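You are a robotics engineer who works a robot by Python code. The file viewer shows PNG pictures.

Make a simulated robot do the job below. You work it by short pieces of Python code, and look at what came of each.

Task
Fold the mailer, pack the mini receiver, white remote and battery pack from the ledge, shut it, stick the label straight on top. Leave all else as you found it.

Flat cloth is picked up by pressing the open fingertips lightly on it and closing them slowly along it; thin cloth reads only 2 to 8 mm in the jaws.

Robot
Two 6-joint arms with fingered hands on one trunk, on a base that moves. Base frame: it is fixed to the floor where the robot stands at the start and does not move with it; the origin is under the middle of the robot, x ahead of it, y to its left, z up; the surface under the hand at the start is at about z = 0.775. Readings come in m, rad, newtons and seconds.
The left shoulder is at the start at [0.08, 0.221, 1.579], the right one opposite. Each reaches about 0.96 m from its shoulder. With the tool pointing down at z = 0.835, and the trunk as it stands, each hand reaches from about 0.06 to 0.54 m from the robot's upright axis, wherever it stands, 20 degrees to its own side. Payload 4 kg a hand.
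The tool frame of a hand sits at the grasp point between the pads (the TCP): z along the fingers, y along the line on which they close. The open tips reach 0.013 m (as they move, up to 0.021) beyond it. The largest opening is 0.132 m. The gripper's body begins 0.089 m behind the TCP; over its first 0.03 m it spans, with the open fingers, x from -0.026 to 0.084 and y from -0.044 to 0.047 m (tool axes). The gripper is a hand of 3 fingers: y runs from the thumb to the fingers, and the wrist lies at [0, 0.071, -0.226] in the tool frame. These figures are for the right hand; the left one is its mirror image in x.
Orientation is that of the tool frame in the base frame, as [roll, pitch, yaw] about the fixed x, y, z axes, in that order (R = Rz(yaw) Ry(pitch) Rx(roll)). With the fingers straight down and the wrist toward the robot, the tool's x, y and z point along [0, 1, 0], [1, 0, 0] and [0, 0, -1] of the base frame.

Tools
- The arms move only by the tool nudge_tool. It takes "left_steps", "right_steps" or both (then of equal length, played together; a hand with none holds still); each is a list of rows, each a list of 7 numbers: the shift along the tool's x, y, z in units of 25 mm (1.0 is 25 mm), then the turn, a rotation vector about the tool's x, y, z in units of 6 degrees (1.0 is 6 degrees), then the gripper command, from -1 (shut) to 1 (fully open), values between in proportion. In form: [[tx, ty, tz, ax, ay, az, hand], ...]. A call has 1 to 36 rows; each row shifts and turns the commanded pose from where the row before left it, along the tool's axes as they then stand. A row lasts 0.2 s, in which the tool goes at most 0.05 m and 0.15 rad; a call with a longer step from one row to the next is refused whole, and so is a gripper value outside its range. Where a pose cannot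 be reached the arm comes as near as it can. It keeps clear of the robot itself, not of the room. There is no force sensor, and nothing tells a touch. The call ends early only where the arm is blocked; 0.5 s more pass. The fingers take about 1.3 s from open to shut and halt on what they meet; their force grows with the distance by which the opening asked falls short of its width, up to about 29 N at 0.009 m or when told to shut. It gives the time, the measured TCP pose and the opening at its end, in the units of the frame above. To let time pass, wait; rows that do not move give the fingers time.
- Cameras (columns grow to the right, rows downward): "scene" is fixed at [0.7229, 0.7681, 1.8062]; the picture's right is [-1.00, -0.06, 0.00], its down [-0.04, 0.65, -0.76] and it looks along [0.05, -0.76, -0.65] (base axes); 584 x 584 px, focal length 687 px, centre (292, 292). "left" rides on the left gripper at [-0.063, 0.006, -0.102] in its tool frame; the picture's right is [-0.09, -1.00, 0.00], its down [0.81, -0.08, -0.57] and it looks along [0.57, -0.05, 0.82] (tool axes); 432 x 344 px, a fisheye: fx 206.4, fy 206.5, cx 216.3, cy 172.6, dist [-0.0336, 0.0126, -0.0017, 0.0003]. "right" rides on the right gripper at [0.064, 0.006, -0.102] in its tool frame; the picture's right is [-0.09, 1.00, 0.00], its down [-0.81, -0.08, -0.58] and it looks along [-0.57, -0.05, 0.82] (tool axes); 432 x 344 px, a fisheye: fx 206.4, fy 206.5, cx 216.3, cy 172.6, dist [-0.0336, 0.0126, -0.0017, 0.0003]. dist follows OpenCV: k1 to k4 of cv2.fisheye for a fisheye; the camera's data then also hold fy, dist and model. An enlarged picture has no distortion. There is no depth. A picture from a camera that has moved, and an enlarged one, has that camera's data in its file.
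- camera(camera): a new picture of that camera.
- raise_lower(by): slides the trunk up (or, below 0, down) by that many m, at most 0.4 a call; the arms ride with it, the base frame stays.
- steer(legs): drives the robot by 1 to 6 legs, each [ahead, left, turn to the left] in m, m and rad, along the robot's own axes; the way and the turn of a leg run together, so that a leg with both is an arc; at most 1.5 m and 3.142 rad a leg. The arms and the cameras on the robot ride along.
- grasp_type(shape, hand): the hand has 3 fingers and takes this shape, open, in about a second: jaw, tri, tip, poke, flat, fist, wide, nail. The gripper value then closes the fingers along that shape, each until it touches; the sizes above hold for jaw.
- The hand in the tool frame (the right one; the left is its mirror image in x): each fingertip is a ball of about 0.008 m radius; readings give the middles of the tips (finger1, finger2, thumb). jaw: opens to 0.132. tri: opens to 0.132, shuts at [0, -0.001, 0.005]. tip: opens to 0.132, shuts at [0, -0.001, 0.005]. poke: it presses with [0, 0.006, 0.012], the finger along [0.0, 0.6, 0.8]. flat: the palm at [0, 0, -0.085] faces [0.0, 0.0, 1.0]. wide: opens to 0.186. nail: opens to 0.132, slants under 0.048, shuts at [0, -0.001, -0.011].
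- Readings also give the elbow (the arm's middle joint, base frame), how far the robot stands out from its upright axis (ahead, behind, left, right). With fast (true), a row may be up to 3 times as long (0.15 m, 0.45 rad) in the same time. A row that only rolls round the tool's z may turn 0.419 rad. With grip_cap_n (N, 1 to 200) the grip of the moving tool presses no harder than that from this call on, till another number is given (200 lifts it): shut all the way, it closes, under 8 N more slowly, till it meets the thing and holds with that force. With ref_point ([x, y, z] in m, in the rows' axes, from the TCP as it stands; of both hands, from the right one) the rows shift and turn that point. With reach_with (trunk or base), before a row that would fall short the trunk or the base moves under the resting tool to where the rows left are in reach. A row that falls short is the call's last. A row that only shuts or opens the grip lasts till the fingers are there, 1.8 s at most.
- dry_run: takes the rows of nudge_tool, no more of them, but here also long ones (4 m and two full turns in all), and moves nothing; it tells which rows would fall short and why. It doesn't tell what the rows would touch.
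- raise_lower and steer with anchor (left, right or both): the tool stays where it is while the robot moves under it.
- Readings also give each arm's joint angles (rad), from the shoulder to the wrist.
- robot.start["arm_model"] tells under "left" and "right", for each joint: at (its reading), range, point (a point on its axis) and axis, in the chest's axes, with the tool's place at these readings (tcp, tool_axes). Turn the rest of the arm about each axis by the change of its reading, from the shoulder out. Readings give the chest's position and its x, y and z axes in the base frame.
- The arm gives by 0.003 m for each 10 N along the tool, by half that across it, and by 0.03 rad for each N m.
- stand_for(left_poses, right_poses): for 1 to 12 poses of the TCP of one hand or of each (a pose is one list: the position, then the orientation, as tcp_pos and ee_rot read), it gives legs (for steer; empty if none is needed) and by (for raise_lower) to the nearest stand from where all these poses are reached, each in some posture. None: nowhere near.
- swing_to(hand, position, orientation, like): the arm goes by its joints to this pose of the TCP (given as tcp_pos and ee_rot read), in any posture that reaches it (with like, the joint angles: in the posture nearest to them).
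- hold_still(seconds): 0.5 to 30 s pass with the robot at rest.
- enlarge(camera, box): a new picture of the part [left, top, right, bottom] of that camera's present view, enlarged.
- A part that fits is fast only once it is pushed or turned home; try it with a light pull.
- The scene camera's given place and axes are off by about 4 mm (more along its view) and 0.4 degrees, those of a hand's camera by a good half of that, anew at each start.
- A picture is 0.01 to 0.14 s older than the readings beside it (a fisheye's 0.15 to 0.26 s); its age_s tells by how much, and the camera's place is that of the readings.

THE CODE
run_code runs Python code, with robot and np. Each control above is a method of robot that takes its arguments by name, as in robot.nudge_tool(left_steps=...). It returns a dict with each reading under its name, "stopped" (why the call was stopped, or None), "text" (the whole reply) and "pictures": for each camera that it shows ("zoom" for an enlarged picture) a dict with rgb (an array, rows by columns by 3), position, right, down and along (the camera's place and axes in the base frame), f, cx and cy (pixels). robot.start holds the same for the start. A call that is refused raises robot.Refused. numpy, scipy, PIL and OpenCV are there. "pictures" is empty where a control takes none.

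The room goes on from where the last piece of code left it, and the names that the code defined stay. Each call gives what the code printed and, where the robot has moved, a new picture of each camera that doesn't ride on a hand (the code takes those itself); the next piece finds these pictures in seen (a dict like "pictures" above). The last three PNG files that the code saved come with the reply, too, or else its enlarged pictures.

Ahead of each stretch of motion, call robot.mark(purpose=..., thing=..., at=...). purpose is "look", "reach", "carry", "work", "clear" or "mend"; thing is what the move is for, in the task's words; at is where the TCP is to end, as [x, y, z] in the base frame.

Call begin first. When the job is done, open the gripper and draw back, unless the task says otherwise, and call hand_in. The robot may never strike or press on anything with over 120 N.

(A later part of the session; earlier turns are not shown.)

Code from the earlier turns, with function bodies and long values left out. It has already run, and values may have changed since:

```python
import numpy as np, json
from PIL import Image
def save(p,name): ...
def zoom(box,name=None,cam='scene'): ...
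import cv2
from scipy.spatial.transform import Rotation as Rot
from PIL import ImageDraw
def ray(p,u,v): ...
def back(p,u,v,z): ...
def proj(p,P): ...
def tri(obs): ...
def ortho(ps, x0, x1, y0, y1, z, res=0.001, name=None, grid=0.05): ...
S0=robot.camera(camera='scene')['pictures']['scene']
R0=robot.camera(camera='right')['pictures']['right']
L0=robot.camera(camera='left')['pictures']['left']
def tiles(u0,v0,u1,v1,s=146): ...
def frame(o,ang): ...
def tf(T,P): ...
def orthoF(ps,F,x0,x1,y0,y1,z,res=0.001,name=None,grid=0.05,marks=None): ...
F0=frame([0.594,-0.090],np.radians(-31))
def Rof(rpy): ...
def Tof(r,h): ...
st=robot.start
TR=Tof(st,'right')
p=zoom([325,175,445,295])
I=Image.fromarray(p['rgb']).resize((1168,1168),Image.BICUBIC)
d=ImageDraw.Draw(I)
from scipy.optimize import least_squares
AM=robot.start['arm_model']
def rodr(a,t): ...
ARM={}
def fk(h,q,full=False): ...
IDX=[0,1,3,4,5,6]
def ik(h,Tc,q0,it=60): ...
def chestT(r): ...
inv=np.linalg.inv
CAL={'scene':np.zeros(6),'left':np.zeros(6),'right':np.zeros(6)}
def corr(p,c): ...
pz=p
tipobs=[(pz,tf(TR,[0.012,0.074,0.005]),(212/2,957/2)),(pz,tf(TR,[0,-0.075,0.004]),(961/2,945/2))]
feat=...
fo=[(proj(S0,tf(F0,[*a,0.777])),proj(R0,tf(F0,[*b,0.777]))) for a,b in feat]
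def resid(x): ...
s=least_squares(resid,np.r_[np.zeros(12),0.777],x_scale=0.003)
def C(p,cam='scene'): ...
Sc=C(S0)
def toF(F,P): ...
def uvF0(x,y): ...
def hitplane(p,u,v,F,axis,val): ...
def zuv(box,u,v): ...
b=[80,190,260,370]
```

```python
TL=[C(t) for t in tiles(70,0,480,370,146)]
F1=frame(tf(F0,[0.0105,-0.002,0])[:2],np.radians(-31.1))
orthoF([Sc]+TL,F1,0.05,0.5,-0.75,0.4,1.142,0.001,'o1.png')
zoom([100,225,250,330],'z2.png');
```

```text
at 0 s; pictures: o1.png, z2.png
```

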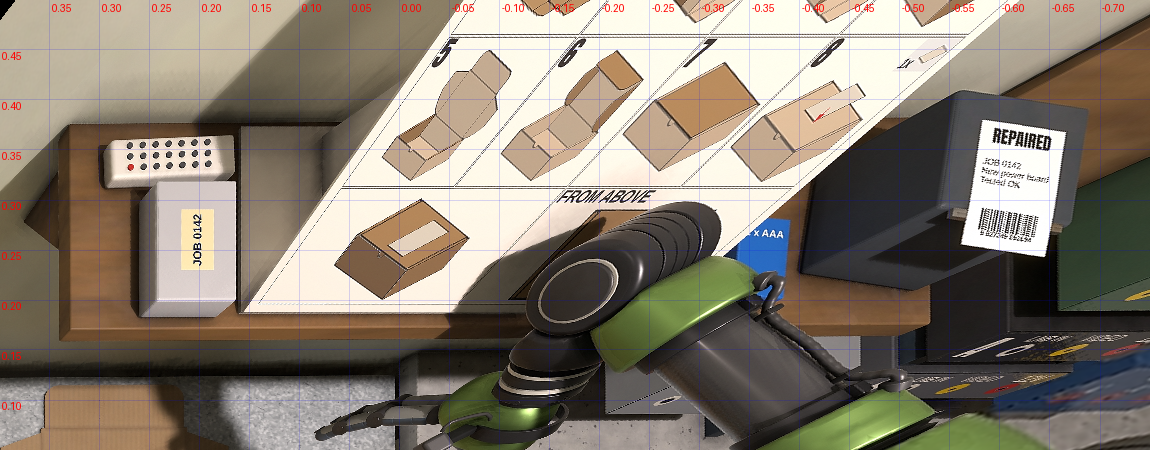

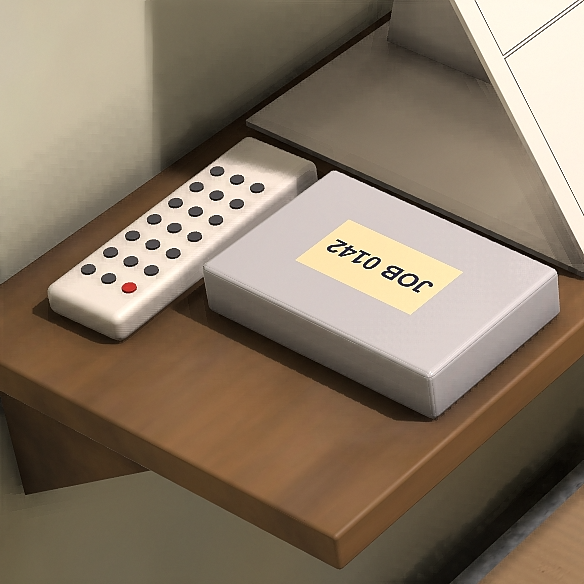

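```python
from scipy.spatial.transform import Slerp
ZT=0.7745   # table top
X_,Y_,Z_=np.eye(3)
rad=np.radians
def unit(v): v=np.asarray(v,float); return v/np.linalg.norm(v)
def Rax(a,deg): return Rot.from_rotvec(unit(a)*rad(deg)).as_matrix()
def RZY(z,y):
    z=unit(z);y=np.asarray(y,float);y=unit(y-z*(y@z));return np.array([np.cross(y,z),y,z]).T
def P4(p,R,off=(0,0,0)):
    T=np.eye(4);T[:3,:3]=R;T[:3,3]=np.asarray(p,float)-R@np.asarray(off,float);return T
B=F1.copy();B[2,3]=ZT     # bench frame, z=0 on table top
LAST=dict(robot.start)
CMD={h:Tof(LAST,h) for h in ['left','right']}
GR={'left':1.0,'right':1.0}
def interp(T0,T1,s):
    T=np.eye(4);T[:3,3]=T0[:3,3]*(1-s)+T1[:3,3]*s
    T[:3,:3]=T0[:3,:3]@Rot.from_rotvec(s*Rot.from_matrix(T0[:3,:3].T@T1[:3,:3]).as_rotvec()).as_matrix();return T
def cost(T0,T1,v,w):
    return max(np.linalg.norm(T1[:3,3]-T0[:3,3])/v,Rot.from_matrix(T0[:3,:3].T@T1[:3,:3]).magnitude()/w)
def path(h,wps,v=0.03,w=0.13,start=None,g0=None):
    """wps: list of (T_world, grip or None[, v]); returns list of (T,g)"""
    T0=CMD[h] if start is None else start; g=GR[h] if g0 is None else g0; out=[]
    for wp in wps:
        T1=wp[0];g1=g if len(wp)<2 or wp[1] is None else wp[1];vv=wp[2] if len(wp)>2 else v
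        n=max(1,int(np.ceil(cost(T0,T1,vv,w)-1e-6)))
        for i in range(1,n+1): out.append((interp(T0,T1,i/n),g+(g1-g)*i/n))
        T0=T1;g=g1
    return out
def resample(seq,n,h):
    s=[(CMD[h],GR[h])]+list(seq);out=[]
    for i in range(1,n+1):
        t=i*(len(s)-1)/n;k=min(int(t),len(s)-2);f=t-k
        out.append((interp(s[k][0],s[k+1][0],f),s[k][1]*(1-f)+s[k+1][1]*f))
    return out
def smooth(seq,h,it=2):
    s=[(CMD[h],GR[h])]+list(seq)
    for _ in range(it):
        s=[s[0]]+[(interp(s[i][0],interp(s[i-1][0],s[i+1][0],0.5),0.5),s[i][1]) for i in range(1,len(s)-1)]+[s[-1]]
    return s[1:]
def rows(h,seq,T0=None):
    T0=CMD[h] if T0 is None else T0;out=[]
    for T,g in seq:
        D=inv(T0)@T;out.append([float(x) for x in np.r_[D[:3,3]/0.025,Rot.from_matrix(D[:3,:3]).as_rotvec()/rad(6),np.clip(g,-1,1)]]);T0=T
    return out
def ikpath(h,seq,chest=None,q0=None,show=True):
    chest=chestT(LAST) if chest is None else chest;q=np.array(LAST[h+'_joint angles'] if q0 is None else q0);Q=[];E=[]
    for T,g in seq:
        q,e=ik(h,inv(chest)@T,q);Q.append(q);E.append(e)
    Q=np.array(Q);rng=ARM[h]['rng'];mg=np.minimum(Q-rng[:,0],rng[:,1]-Q)[:,IDX].min(0)
    if show: print(h,len(seq),'rows; max err %.4f'%max(E),'margins',mg.round(2),'maxstep %.2f'%(np.abs(np.diff(Q,axis=0)).max() if len(Q)>1 else 0),'q_end',Q[-1].round(2))
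    return Q,np.array(E)
def status(r=None,F=None):
    r=r or LAST;F=B if F is None else F
    for h in ['left','right']:
        T=Tof(r,h);d=T[:3,3]-CMD[h][:3,3]
        print(h,'tcp',toF(F,T[:3,3]),'meas-cmd(mm)',(F[:3,:3].T@d*1000).round(1),'ang %.2f'%np.degrees(Rot.from_matrix(T[:3,:3].T@CMD[h][:3,:3]).magnitude()),'w',r[h+'_gripper_width'],'tips',toF(F,tf(T,r[h+'_fingertips'])).round(4).tolist())
    print('stopped',r['stopped'],'clock',r['clock'])
def upd(r):
    global LAST
    LAST={**LAST,**r};return r
def run(left=None,right=None,F=None,quiet=False,**kw):
    S={h:list(s) for h,s in (('left',left),('right',right)) if s}
    n=max(len(s) for s in S.values())
    for h in S: S[h]+= [S[h][-1]]*(n-len(S[h]))
    k=int(np.ceil(n/36));m=int(np.ceil(n/k))
    for i in range(0,n,m):
        a={h+'_steps':rows(h,S[h][i:i+m]) for h in S}
        r=upd(robot.nudge_tool(**a,**kw))
        for h in S: CMD[h],GR[h]=S[h][i:i+m][-1]
        if r['stopped']:
            print('STOPPED',r['text']);status(F=F)
            for h in S: CMD[h]=Tof(r,h)
            return r
    if not quiet: status(F=F)
    return r
def chestAt(x,y,z,yaw=0):
    T=B@frame([x,y],yaw);T[2,3]=z;return T
print('robot in bench frame',toF(B,[0.0014,0.0009,0]))
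ch=chestAt(-0.555,-0.08,1.33)
def allik(h,T,chest):
    out=[]
    for j5 in (-2,-0.7,0.7,2):
        for j6 in (-1,1):
            for j7 in (-2,0,2):
                q,e=ik(h,inv(chest)@T,[0.3,0.4,0,1.0,j5,j6,j7],100)
                if e<1e-3 and not any(np.abs(q-o).max()<0.05 for o in out): out.append(q)
    return out
tests={'L hold fingers in':('left',P4([0,0.06,0],Rax(X_,-15)@RZY(-Z_,-Y_))),
'L hold fingers out':('left',P4([0,0.06,0],RZY(-Z_,Y_))),
'L hold fingers near':('left',P4([0,0.06,0],RZY(-Z_,-X_))),
'L hold2 fingers out':('left',P4([-0.09,0.0,0],RZY(-Z_,Y_))),
'R front':('right',P4([-0.23,-0.11,0],Rax(Y_,-15)@RZY(-Z_,-X_))),
'R dust':('right',P4([0.145,-0.23,0],Rax(X_,15)@RZY(-Z_,-Y_))),
'R side':('right',P4([-0.09,-0.33,0],Rax(X_,15)@RZY(-Z_,-Y_))),
'R side2':('right',P4([-0.09,-0.18,0.05],RZY(-Z_,-Y_))),
}
for k,(h,T) in tests.items(): print(k,[q.round(2).tolist() for q in allik(h,B@T,ch)])
```

```text
robot in bench frame [-0.5649 -0.2263 -0.7745]
L hold fingers in [[-0.19, 0.29, 0.0, 1.47, -0.44, -1.82, -1.48], [-0.19, 0.29, 0.0, 1.47, 2.7, 1.82, 1.66]]
L hold fingers out [[-0.02, 0.27, 0.0, 1.47, 0.7, -1.69, 1.7], [-0.02, 0.27, 0.0, 1.47, -2.44, 1.69, -1.45]]
L hold fingers near [[-0.19, 0.1, 0.0, 1.69, -0.14, -1.11, -2.93]]
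L hold2 fingers out [[-0.18, 0.04, 0.0, 1.76, 0.69, -1.64, 1.85], [-0.18, 0.04, 0.0, 1.76, -2.45, 1.64, -1.29]]
R front [[-1.0, -0.42, 0.0, 2.1, -0.84, -1.19, -2.02], [-1.0, -0.42, 0.0, 2.1, 2.3, 1.19, 1.12]]
R dust [[0.09, 0.95, 0.0, 0.21, 0.97, -1.41, 1.19], [0.09, 0.95, 0.0, 0.21, -2.17, 1.41, -1.95]]
R side [[0.38, 0.1, 0.0, 1.62, 0.97, -1.97, 1.47], [0.38, 0.1, 0.0, 1.62, -2.17, 1.97, -1.67]]
R side2 [[-0.13, 0.06, 0.0, 1.89, 0.71, -1.78, 1.92], [-0.13, 0.06, 0.0, 1.89, -2.43, 1.78, -1.23]]
at 0 s; pictures: none, as the robot has not moved
```

```python
zoom([250,0,432,160],'z1.png','left')
zoom([120,0,300,130],'z2.png','left')
orthoF([L0],np.eye(4),-0.9,0.8,0.0,1.3,0.0,0.002,'o1.png',grid=0.1);
```

```text
at 0 s; pictures: z1.png, z2.png, o1.png
```

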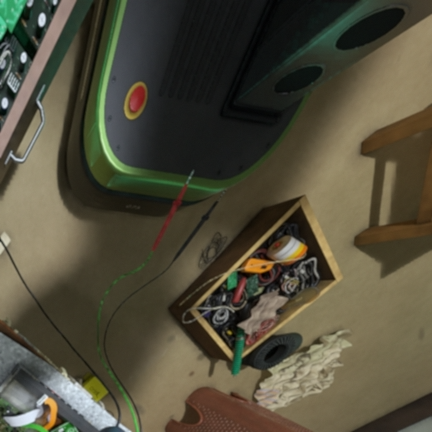

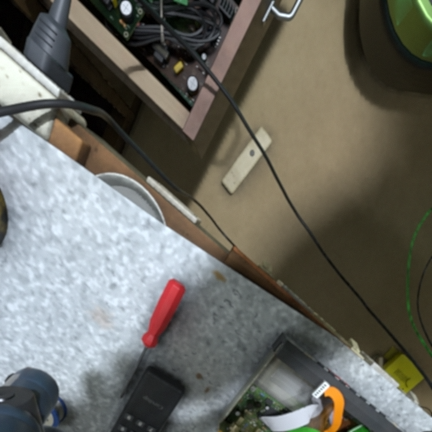

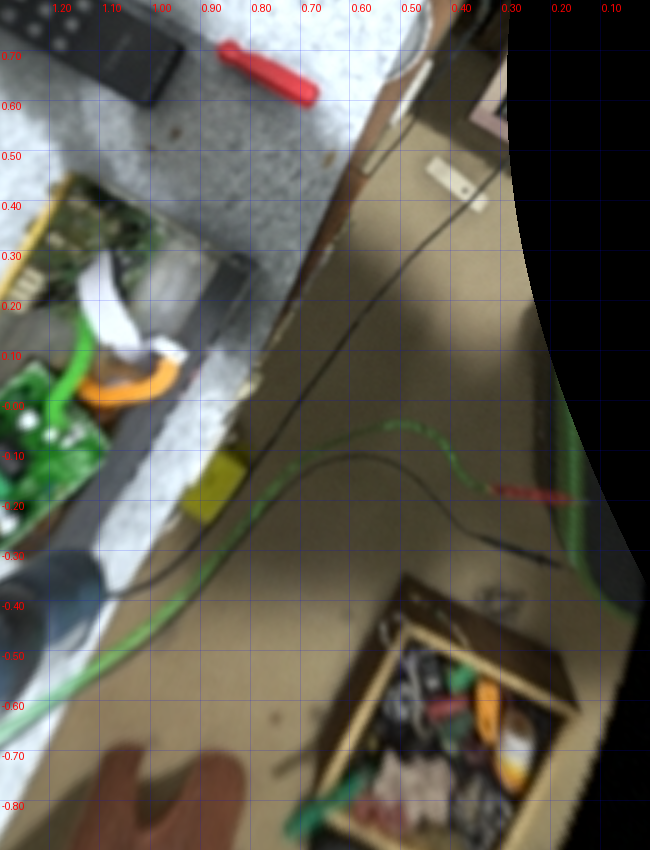

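```python
pL1=zoom([200,0,400,100],'z1.png','left'); print({k:v for k,v in pL1.items() if k!='rgb'})
pL2=zoom([250,0,432,160],None,'left')
orthoF([pL1,pL2],np.eye(4),-0.6,0.6,-0.4,0.7,0.26,0.0015,'o1.png',grid=0.1)
pR1=zoom([0,60,130,300],'z2.png','right');
```

```text
{'position': array([0.4485, 0.5307, 1.0875]), 'right': array([-0.9958, -0.0918,  0.0016]), 'down': array([-0.0743,  0.8144,  0.5755]), 'along': array([-0.0541,  0.573 , -0.8178]), 'f': 191.7, 'cx': 20.6, 'cy': 411.0, 'age_s': 0.228}
at 0 s; pictures: z1.png, o1.png, z2.png
```

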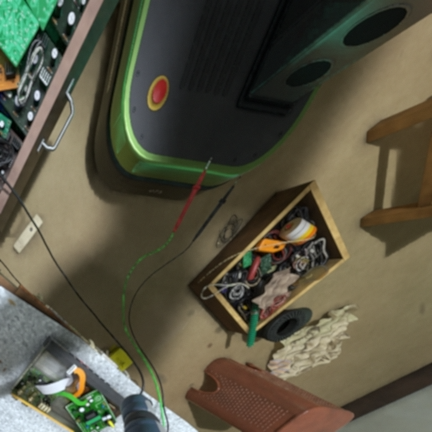

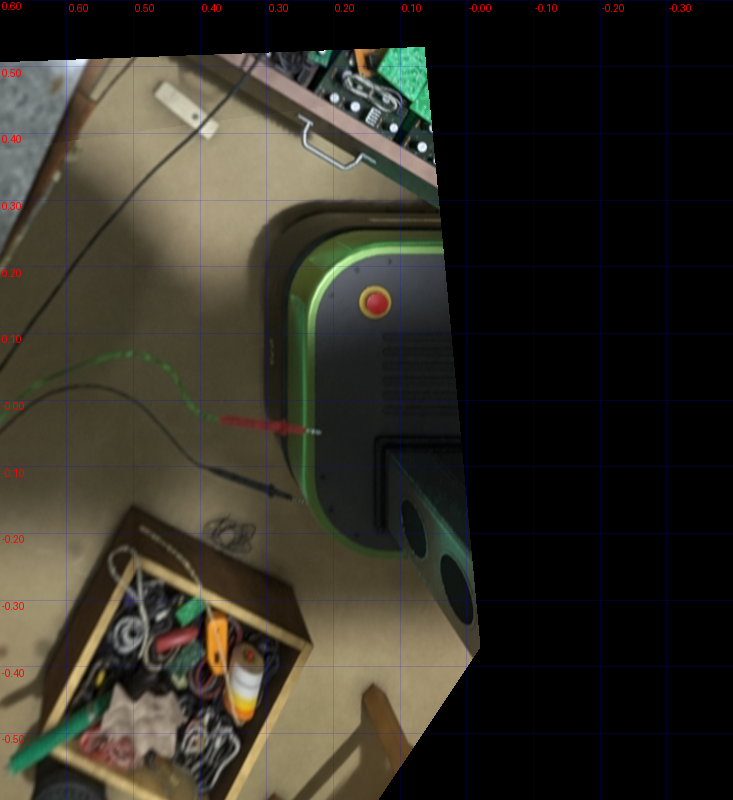

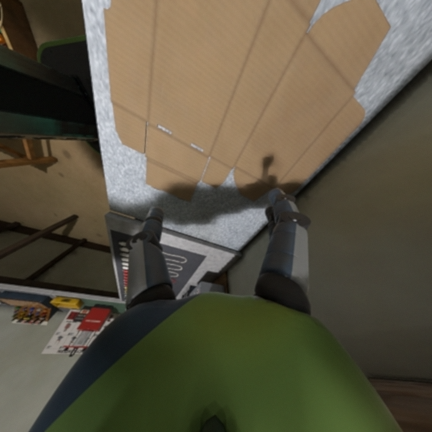

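```python
def gv(w): return 2*w/0.132-1
RLh=RZY(-Z_,[np.cos(rad(145)),np.sin(rad(145)),0])
RRf=Rax(Y_,-35)@RZY(-Z_,X_)
T0=CMD['left']
Lm=P4([0.53,0.38,1.02],RZY(-Z_,[np.cos(rad(75)),np.sin(rad(75)),0]))
L1=P4([0.55,0.17,0.97],RLh)
sl=smooth(path('left',[(Lm,0.3),(L1,gv(0.045))],v=0.04,w=0.14),'left')
R1=P4([0.36,-0.16,0.95],RRf)
sr=resample(path('right',[(R1,gv(0.04))]),len(sl),'right')
print(RRf)
ikpath('left',sl);ikpath('right',sr)
print(robot.dry_run(left_steps=rows('left',sl),right_steps=rows('right',sr))['text'])
```

```text
[[ 0.      0.8192  0.5736]
 [ 1.      0.      0.    ]
 [ 0.      0.5736 -0.8192]]
left 19 rows; max err 0.0871 margins [1.18 1.23 0.88 2.16 0.   0.54] maxstep 0.21 q_end [-0.02  0.08  0.    1.56  0.42 -1.08  2.46]
right 19 rows; max err 0.0436 margins [1.58 0.72 0.59 2.8  0.   2.71] maxstep 0.17 q_end [-0.29 -0.43  0.    1.98  0.02 -1.63  0.29]
left hand would fall short: row 1, 2, 3, 4, 5, 6, 7, 8, 9, 10, 11, 12, 13, 14, 15, 16, 17, 18, 19 (row 1: joint 5 at its end (1 is at the shoulder); short by 0.019 m and 0.105 rad; another posture of the arm reaches the last pose; with reach_with the robot looks for a place from which the rows are in reach)
right hand would fall short: row 1, 2, 3, 4, 5, 6, 7, 8, 9, 10, 11, 12, 13, 14, 15, 16, 17, 18, 19 (row 1: joint 5 at its end (1 is at the shoulder); short by 0.015 m and 0.035 rad; another posture of the arm reaches the last pose; with reach_with the robot looks for a place from which the rows are in reach)
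left fingertips at the last pose, as now bent (base frame): [[0.495, 0.221, 0.967], [0.482, 0.202, 0.967], [0.611, 0.126, 0.968]]
right fingertips at the last pose, as now bent (base frame): [[0.422, -0.149, 0.989], [0.422, -0.173, 0.989], [0.3, -0.161, 0.904]]
at 0 s; pictures: scene
```

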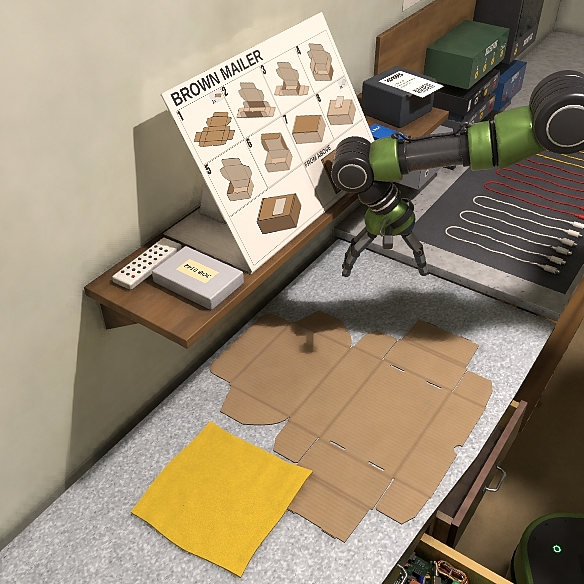

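```python
def qnow(h): return ik(h,inv(chestT(LAST))@CMD[h],LAST[h+'_joint angles'])[0]
def jpath(h,T1,g1=None,qseed=None,v=0.04,w=0.135,n=None,T0=None,q0=None,g0=None,chest=None):
    chest=chestT(LAST) if chest is None else chest
    T0=CMD[h] if T0 is None else T0; g0=GR[h] if g0 is None else g0; g1=g0 if g1 is None else g1
    q0=ik(h,inv(chest)@T0,LAST[h+'_joint angles'] if q0 is None else q0)[0]
    q1,e=ik(h,inv(chest)@T1,q0 if qseed is None else qseed,200)
    assert e<2e-3,('no ik',e,q1)
    D0=inv(chest@fk(h,q0))@T0
    ss=np.linspace(0,1,201);Ts=[chest@fk(h,q0+(q1-q0)*s)@interp(D0,np.eye(4),s) for s in ss]
    c=np.r_[0,np.cumsum([cost(Ts[i],Ts[i+1],v,w) for i in range(200)])]
    n=n or max(1,int(np.ceil(c[-1])))
    out=[]
    for i in range(1,n+1):
        s=np.interp(c[-1]*i/n,c,ss);out.append((chest@fk(h,q0+(q1-q0)*s)@interp(D0,np.eye(4),s),g0+(g1-g0)*i/n))
    out[-1]=(T1,g1);return out
sl=jpath('left',L1,gv(0.045),[-0.02,0.08,0,1.56,0.42,-1.08,2.46])
sr=jpath('right',R1,gv(0.04),[-0.29,-0.43,0,1.98,0.02,-1.63,0.29],n=len(sl))
for s in (sl,sr): print(np.array([t[0][:3,3] for t in s[::3]]))
ikpath('left',sl);ikpath('right',sr)
def dry(left=None,right=None):
    a={}
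    n=max(len(s) for s in (left,right) if s)
    for h,s in (('left',left),('right',right)):
        if s: a[h+'_steps']=rows(h,(list(s)+[s[-1]]*(n-len(s)))[:36])
    print(robot.dry_run(**a)['text'])
dry(sl,sr)
```

```text
[[0.4639 0.591  0.9788]
 [0.5217 0.5736 0.9721]
 [0.5623 0.5423 0.9748]
 [0.5833 0.4976 0.9778]
 [0.5882 0.44   0.9756]
 [0.5824 0.3699 0.9689]
 [0.5708 0.2887 0.9632]
 [0.5557 0.2001 0.9661]]
[[ 0.6136 -0.2722  0.974 ]
 [ 0.5958 -0.2479  0.9401]
 [ 0.5691 -0.2238  0.9126]
 [ 0.5338 -0.2018  0.8948]
 [ 0.4926 -0.1839  0.8894]
 [ 0.4497 -0.1714  0.8966]
 [ 0.4087 -0.164   0.9144]
 [ 0.3714 -0.1605  0.9401]]
left 23 rows; max err 0.0000 margins [1.19 1.23 0.88 2.43 0.07 0.54] maxstep 0.15 q_end [-0.02  0.08  0.    1.56  0.42 -1.08  2.46]
right 23 rows; max err 0.0000 margins [1.58 0.72 0.52 2.8  0.03 2.71] maxstep 0.07 q_end [-0.29 -0.43  0.    1.98  0.02 -1.63  0.29]
every row is in reach
left fingertips at the last pose, as now bent (base frame): [[0.496, 0.221, 0.967], [0.482, 0.201, 0.967], [0.611, 0.126, 0.969]]
right fingertips at the last pose, as now bent (base frame): [[0.422, -0.149, 0.989], [0.422, -0.173, 0.989], [0.3, -0.161, 0.904]]
at 0 s; pictures: scene
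```

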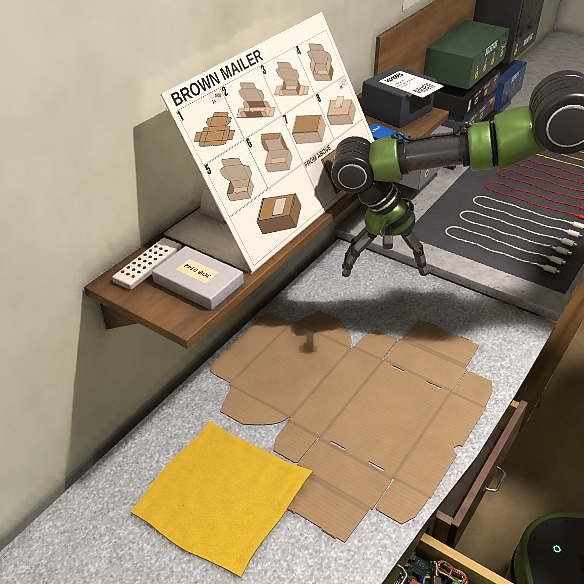

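```python
def bump(seq,dz,d=Z_):
    out=[];n=len(seq)
    for i,(T,g) in enumerate(seq):
        T=T.copy();T[:3,3]+=np.asarray(d)*dz*np.sin(np.pi*(i+1)/n);out.append((T,g))
    return out
def mark(p,thing,T): robot.mark(purpose=p,thing=thing,at=[float(x) for x in (T[:3,3] if np.ndim(T)==2 else T)])
sl=bump(sl,0.035);sr=bump(sr,0.04)
mark('reach','mailer',L1)
upd(robot.grasp_type(shape='nail',hand='right'));print(LAST['right_fingertips'],LAST['right_gripper_width'])
run(sl,sr)
print(LAST['text'])
def hands():
    return robot.camera(camera='left')['pictures']['left'],robot.camera(camera='right')['pictures']['right']
L1p,R1p=hands();save(L1p,'l.png');save(R1p,'r.png')
```

```text
[[0.0121, 0.0742, 0.0053], [-0.0121, 0.074, 0.0056], [0.0007, -0.0754, 0.004]] 0.1316
left tcp [-0.4349  0.5283  0.2137] meas-cmd(mm) [-252.4  326.4   18.2] ang 132.42 w 0.1214 tips [[-0.3778, 0.5665, 0.2214], [-0.3942, 0.5832, 0.2252], [-0.484, 0.4837, 0.194]]
right tcp [ 0.0949 -0.1393  0.1945] meas-cmd(mm) [269.6  39.6  19. ] ang 32.40 w 0.1192 tips [[0.1464, -0.0941, 0.1923], [0.1589, -0.1129, 0.1926], [0.0363, -0.1756, 0.1876]]
stopped None clock 2.8
clock: 2.8
left_tcp_pos: [0.5025, 0.5799, 0.9882]
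left_ee_rot: [2.91, -0.206, 1.825]
left_gripper_width: 0.1214
left_shape: jaw
left_fingertips: [[-0.0123, 0.0678, 0.0053], [0.0114, 0.068, 0.0064], [-0.0002, -0.0691, 0.0043]]
left_joint angles: [0.614, 0.478, 0.0, 1.08, -0.356, -1.922, -0.374]
left_elbow: [0.2512, 0.3409, 1.2609]
right_tcp_pos: [0.6113, -0.2654, 0.969]
right_ee_rot: [3.096, 0.019, 1.579]
right_gripper_width: 0.1192
right_shape: nail
right_fingertips: [[0.0116, 0.0674, 0.0051], [-0.011, 0.0682, 0.0052], [-0.0001, -0.0692, 0.0038]]
right_joint angles: [0.068, 0.663, 0.0, 0.709, -0.068, -2.018, -0.079]
right_elbow: [0.3418, -0.2362, 1.3056]
right hand out of reach, approached as far as the arm can: row 3 (row 3: joint 5 at its end (1 is at the shoulder); short by 0.013 m and 0.035 rad)
left joints allow a turn about the tool's z of: [2.618, -3.491]
right joints allow a turn about the tool's z of: [3.142, -2.967]
trunk travel left (down, up): [-0.831, 0.009]
robot x, y, heading: [0.0014, 0.0009, -0.001]
stands out: [0.727, 0.29, 0.617, 0.304]
chest position: [0.0049, -0.0001, 1.5782]
chest axes: [[1.0, 0.0, -0.0032], [0.0, 1.0, -0.0006], [0.0032, 0.0006, 1.0]]
at 3 s; pictures: scene, l.png, r.png
```

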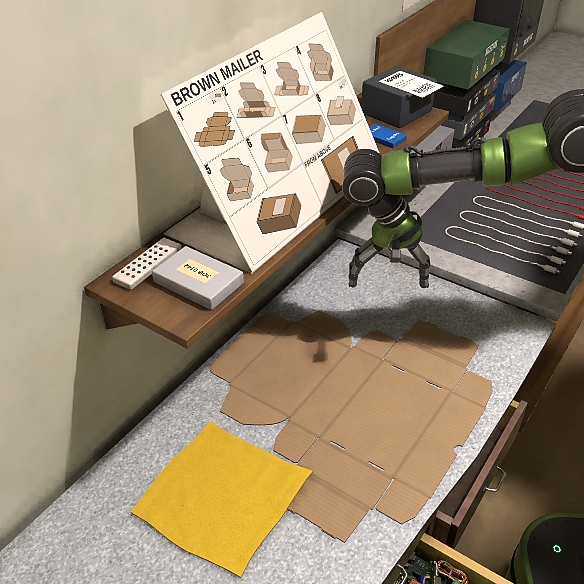

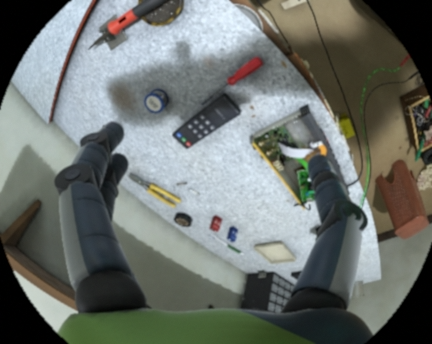

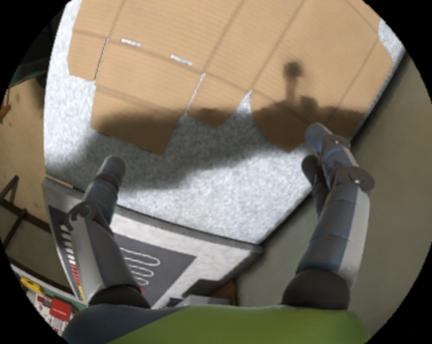

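```python
def run(left=None,right=None,F=None,quiet=False,check=True,**kw):
    S={h:list(s) for h,s in (('left',left),('right',right)) if s}
    n=max(len(s) for s in S.values())
    for h in S:
        S[h]+= [S[h][-1]]*(n-len(S[h]))
        if check:
            Q,E=ikpath(h,S[h],show=False)
            if E.max()>0.003: raise RuntimeError('%s not reachable at row %d: %.4f q=%s'%(h,E.argmax(),E.max(),Q[E.argmax()]))
    k=int(np.ceil(n/36));m=int(np.ceil(n/k))
    for i in range(0,n,m):
        a={h+'_steps':rows(h,S[h][i:i+m]) for h in S}
        r=upd(robot.nudge_tool(**a,**kw))
        for h in S: CMD[h],GR[h]=S[h][i:i+m][-1]
        extra=[l for l in r['text'].split('\n') if not any(l.startswith(k_) for k_ in ('clock','left_','right_','trunk travel','robot x','stands','chest','left joints allow','right joints allow'))]
        if extra: print('NOTE',extra)
        if r['stopped'] or 'out of reach' in r['text']:
            print('STOPPED',r['stopped']);status(F=F)
            for h in S: CMD[h]=Tof(r,h)
            raise RuntimeError('stopped')
    if not quiet: status(F=F)
    return r
for h in CMD: CMD[h]=Tof(LAST,h)
GR['left']=gv(0.1214);GR['right']=gv(0.1192)
sl=bump(jpath('left',L1,gv(0.045),[-0.02,0.08,0,1.56,0.42,-1.08,2.46]),0.02)
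sr=jpath('right',R1,gv(0.04),[-0.29,-0.43,0,1.98,0.02,-1.63,0.29],n=len(sl))
ikpath('left',sl);ikpath('right',sr)
t=robot.dry_run(left_steps=rows('left',sl),right_steps=rows('right',sr))['text'];print(t)
if t.startswith('every row'):
    run(sl,sr)
    print(LAST['right_fingertips'],LAST['left_fingertips'])
    L1p,R1p=hands();save(L1p,'l.png');save(R1p,'r.png')
```

```text
left 20 rows; max err 0.0000 margins [1.29 1.23 1.   2.44 0.13 0.54] maxstep 0.15 q_end [-0.02  0.08  0.    1.56  0.42 -1.08  2.46]
right 20 rows; max err 0.0000 margins [1.58 0.72 0.59 2.8  0.04 2.71] maxstep 0.07 q_end [-0.29 -0.43  0.    1.98  0.02 -1.63  0.29]
every row is in reach
left fingertips at the last pose, as now bent (base frame): [[0.503, 0.218, 0.962], [0.489, 0.199, 0.962], [0.609, 0.13, 0.964]]
right fingertips at the last pose, as now bent (base frame): [[0.417, -0.147, 0.988], [0.416, -0.171, 0.988], [0.304, -0.159, 0.91]]
left tcp [-0.1807  0.2028  0.1942] meas-cmd(mm) [ 1.8  0.9 -1.3] ang 0.42 w 0.046 tips [[-0.21, 0.2169, 0.1896], [-0.2113, 0.1928, 0.1888], [-0.1493, 0.201, 0.1893]]
right tcp [-0.1772 -0.1801  0.1788] meas-cmd(mm) [-2.5 -1.3  3.3] ang 0.25 w 0.04 tips [[-0.1689, -0.161, 0.205], [-0.1567, -0.1816, 0.2038], [-0.2048, -0.1959, 0.1716]]
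stopped None clock 8.0
[[0.0122, 0.0289, -0.0117], [-0.0118, 0.0281, -0.0108], [0.0006, -0.0302, -0.0124]] [[-0.0121, 0.0301, 0.0048], [0.012, 0.0298, 0.0055], [-0.0002, -0.0315, 0.0048]]
at 8 s; pictures: scene, l.png, r.png
```

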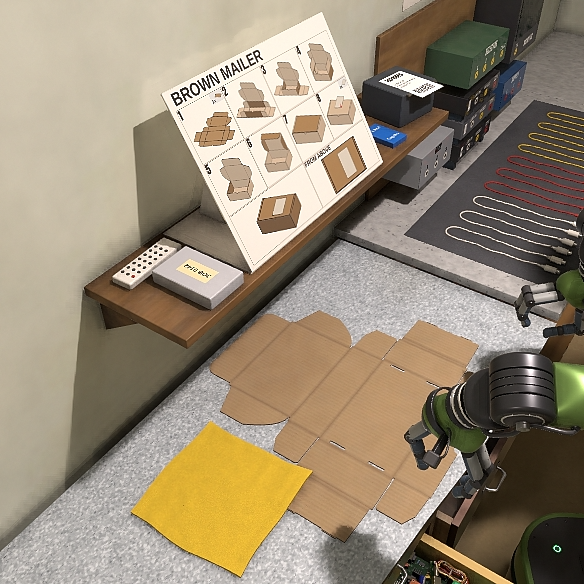

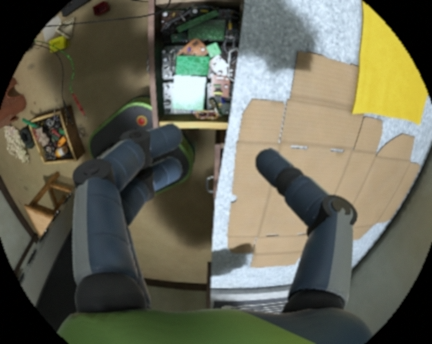

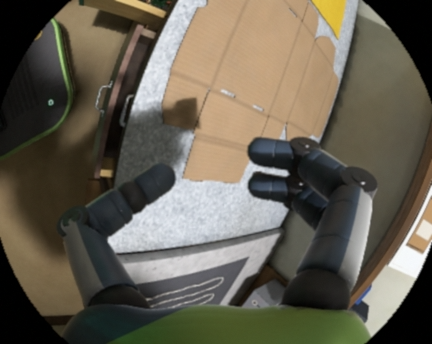

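```python
zoom([295,115,395,215],'z1.png')
pz2=zoom([487,250,584,347],'z2.png')
pz3=zoom([390,395,500,505],'z3.png')
ST1=dict(LAST)
```

```text
at 8 s; pictures: z1.png, z2.png, z3.png
```

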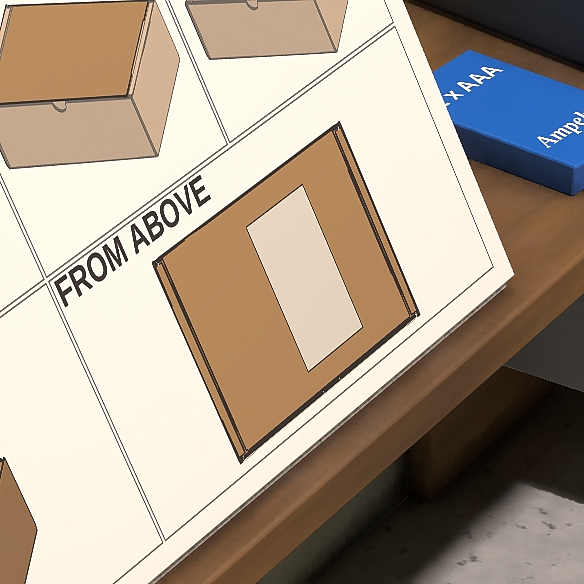

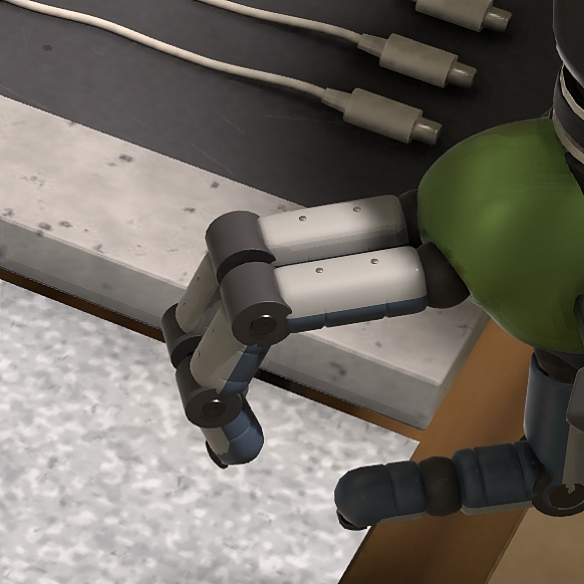

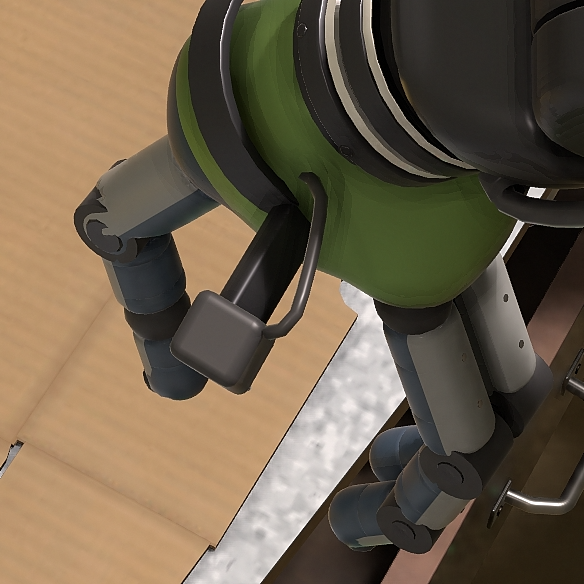

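```python
H=cv2.getPerspectiveTransform(np.float32([[153,263],[340,123],[420,315],[240,463]]),np.float32([[0.078,0.125],[0.078,-0.125],[-0.078,-0.125],[-0.078,0.125]]))
print(cv2.perspectiveTransform(np.float32([[[246,227],[303,184],[363,327],[308,372]]]),H))
def side(ps,T,xt,name,res=0.00025):
    # image: right=+y_t, down=+z_t
    F=T@np.array([[0,0,-1,xt],[0,-1,0,0],[-1,0,0,0],[0,0,0,1.0]])
    return orthoF(ps,F,-0.03,0.12,-0.09,0.09,0,res,name,grid=0.01)
TRn=Tof(LAST,'right');TLn=Tof(LAST,'left')
pr=zoom([40,90,400,344],None,'right');pl=zoom([40,90,400,344],None,'left')
side([R1p,pr],TRn,0.0,'o1.png');side([R1p,pr],TRn,0.012,'o2.png');side([L1p,pl],TLn,0.0,'o3.png');
```

```text
[[[ 0.058   0.0184]
  [ 0.0579 -0.0588]
  [-0.0569 -0.0585]
  [-0.0571  0.0183]]]
at 8 s; pictures: o1.png, o2.png, o3.png
```

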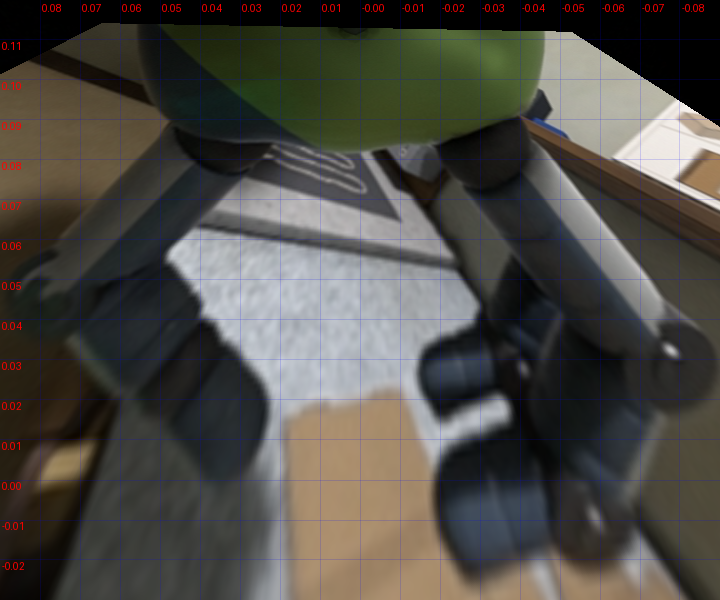

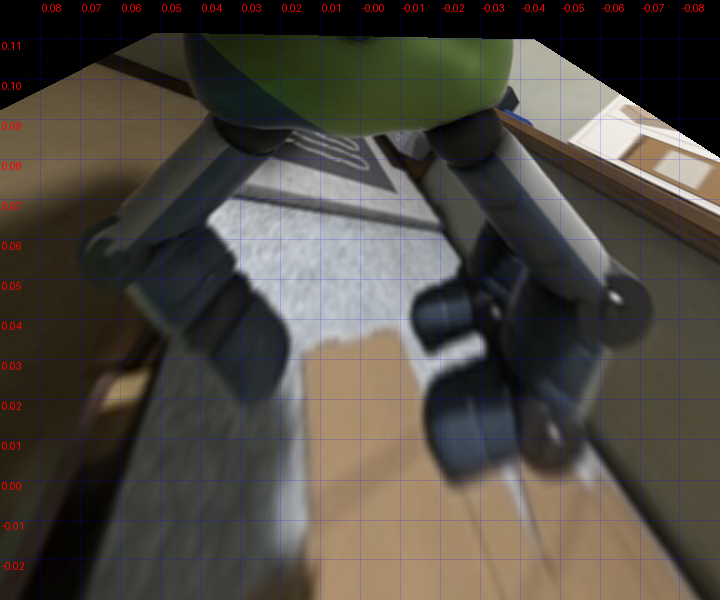

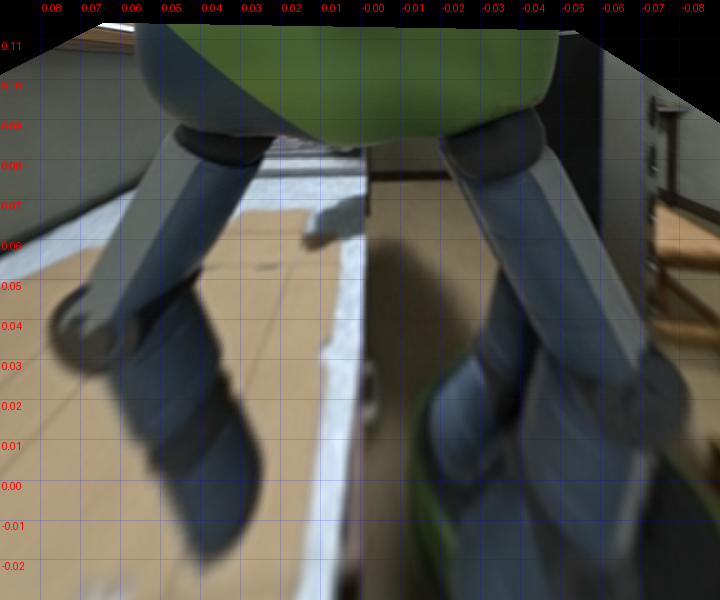

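```python
def sync():
    for h in CMD: CMD[h]=Tof(LAST,h)
mark('reach','mailer',tf(B,[0.0,0.04,0.19]))
r=upd(robot.steer(legs=[[0.052,0.082,-0.542]]));sync()
print(r['text']);x,y,a=r['robot x, y, heading'];print(toF(B,[x,y,0]),np.degrees(a));status()
L2p,R2p=hands();save(L2p,'l.png');save(R2p,'r.png');ST2=dict(LAST)
```

```text
clock: 10.4
left_tcp_pos: [0.6313, -0.0774, 0.9687]
left_ee_rot: [3.135, 0.006, -2.725]
left_gripper_width: 0.046
left_shape: jaw
left_fingertips: [[-0.0121, 0.0301, 0.0048], [0.012, 0.0298, 0.0055], [-0.0002, -0.0315, 0.0048]]
left_joint angles: [-0.03, 0.082, 0.0, 1.562, 0.403, -1.07, 2.47]
left_elbow: [0.3114, 0.1758, 1.2082]
right_tcp_pos: [0.2929, -0.2591, 0.9531]
right_ee_rot: [2.531, -0.002, 1.022]
right_gripper_width: 0.04
right_shape: nail
right_fingertips: [[0.0122, 0.0289, -0.0117], [-0.0118, 0.0281, -0.0108], [0.0006, -0.0302, -0.0124]]
right_joint angles: [-0.286, -0.449, 0.0, 1.998, 0.026, -1.632, 0.29]
right_elbow: [-0.0999, -0.1332, 1.2219]
trunk travel left (down, up): [-0.831, 0.009]
robot x, y, heading: [0.0706, 0.0638, -0.549]
stands out: [0.616, 0.29, 0.295, 0.319]
chest position: [0.0735, 0.0633, 1.5786]
chest axes: [[0.8536, -0.5209, -0.0018], [0.5209, 0.8536, -0.0002], [0.0016, -0.0008, 1.0]]
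[-0.5381 -0.1367 -0.7745] -31.455382952682196
left tcp [0.0149 0.032  0.1942] meas-cmd(mm) [0. 0. 0.] ang 0.00 w 0.046 tips [[-0.0028, 0.0593, 0.1897], [-0.0164, 0.0394, 0.1888], [0.0408, 0.0142, 0.1892]]
right tcp [-0.181  -0.2983  0.1786] meas-cmd(mm) [0. 0. 0.] ang 0.00 w 0.04 tips [[-0.1639, -0.2863, 0.2048], [-0.1642, -0.3103, 0.2035], [-0.2128, -0.2975, 0.1714]]
stopped None clock 10.4
at 10 s; pictures: scene, l.png, r.png
```

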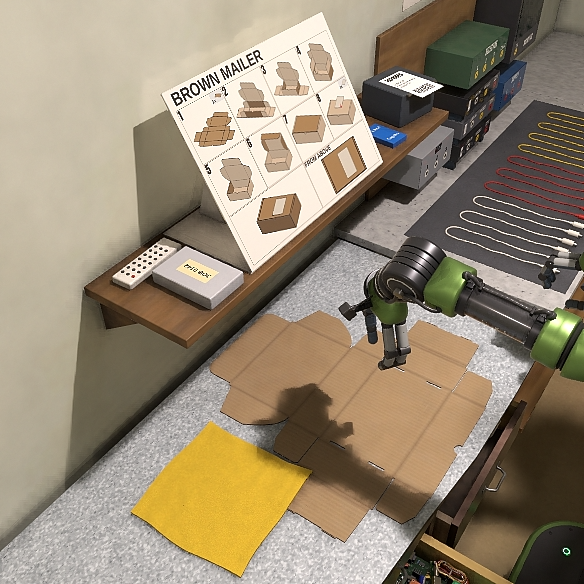

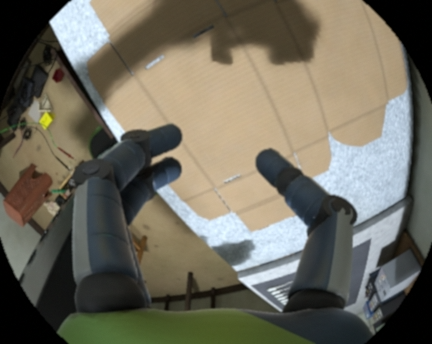

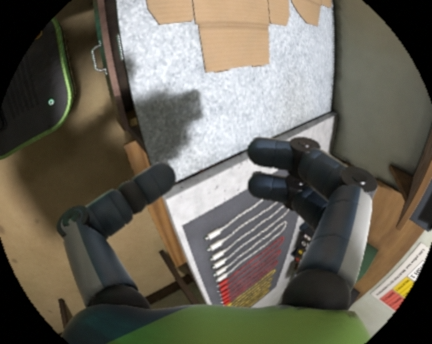

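```python
S2=C(robot.camera(camera='scene')['pictures']['scene'])
T0c=[C(t) for t in T0] if isinstance(T0,list) else None
TS=[C(t) for t in tiles(190,290,500,560)]
orthoF([S2]+TS,B,-0.2,0.4,-0.32,0.32,0.002,0.0006,'o1.png')
pl=zoom([60,0,400,260],None,'left')
orthoF([L2p,pl],B,-0.2,0.4,-0.32,0.32,0.002,0.0006,'o2.png')
orthoF([L1p],B,-0.2,0.4,-0.32,0.32,0.002,0.0006,'o3.png');
```

```text
at 10 s; pictures: o1.png, o2.png, o3.png
```

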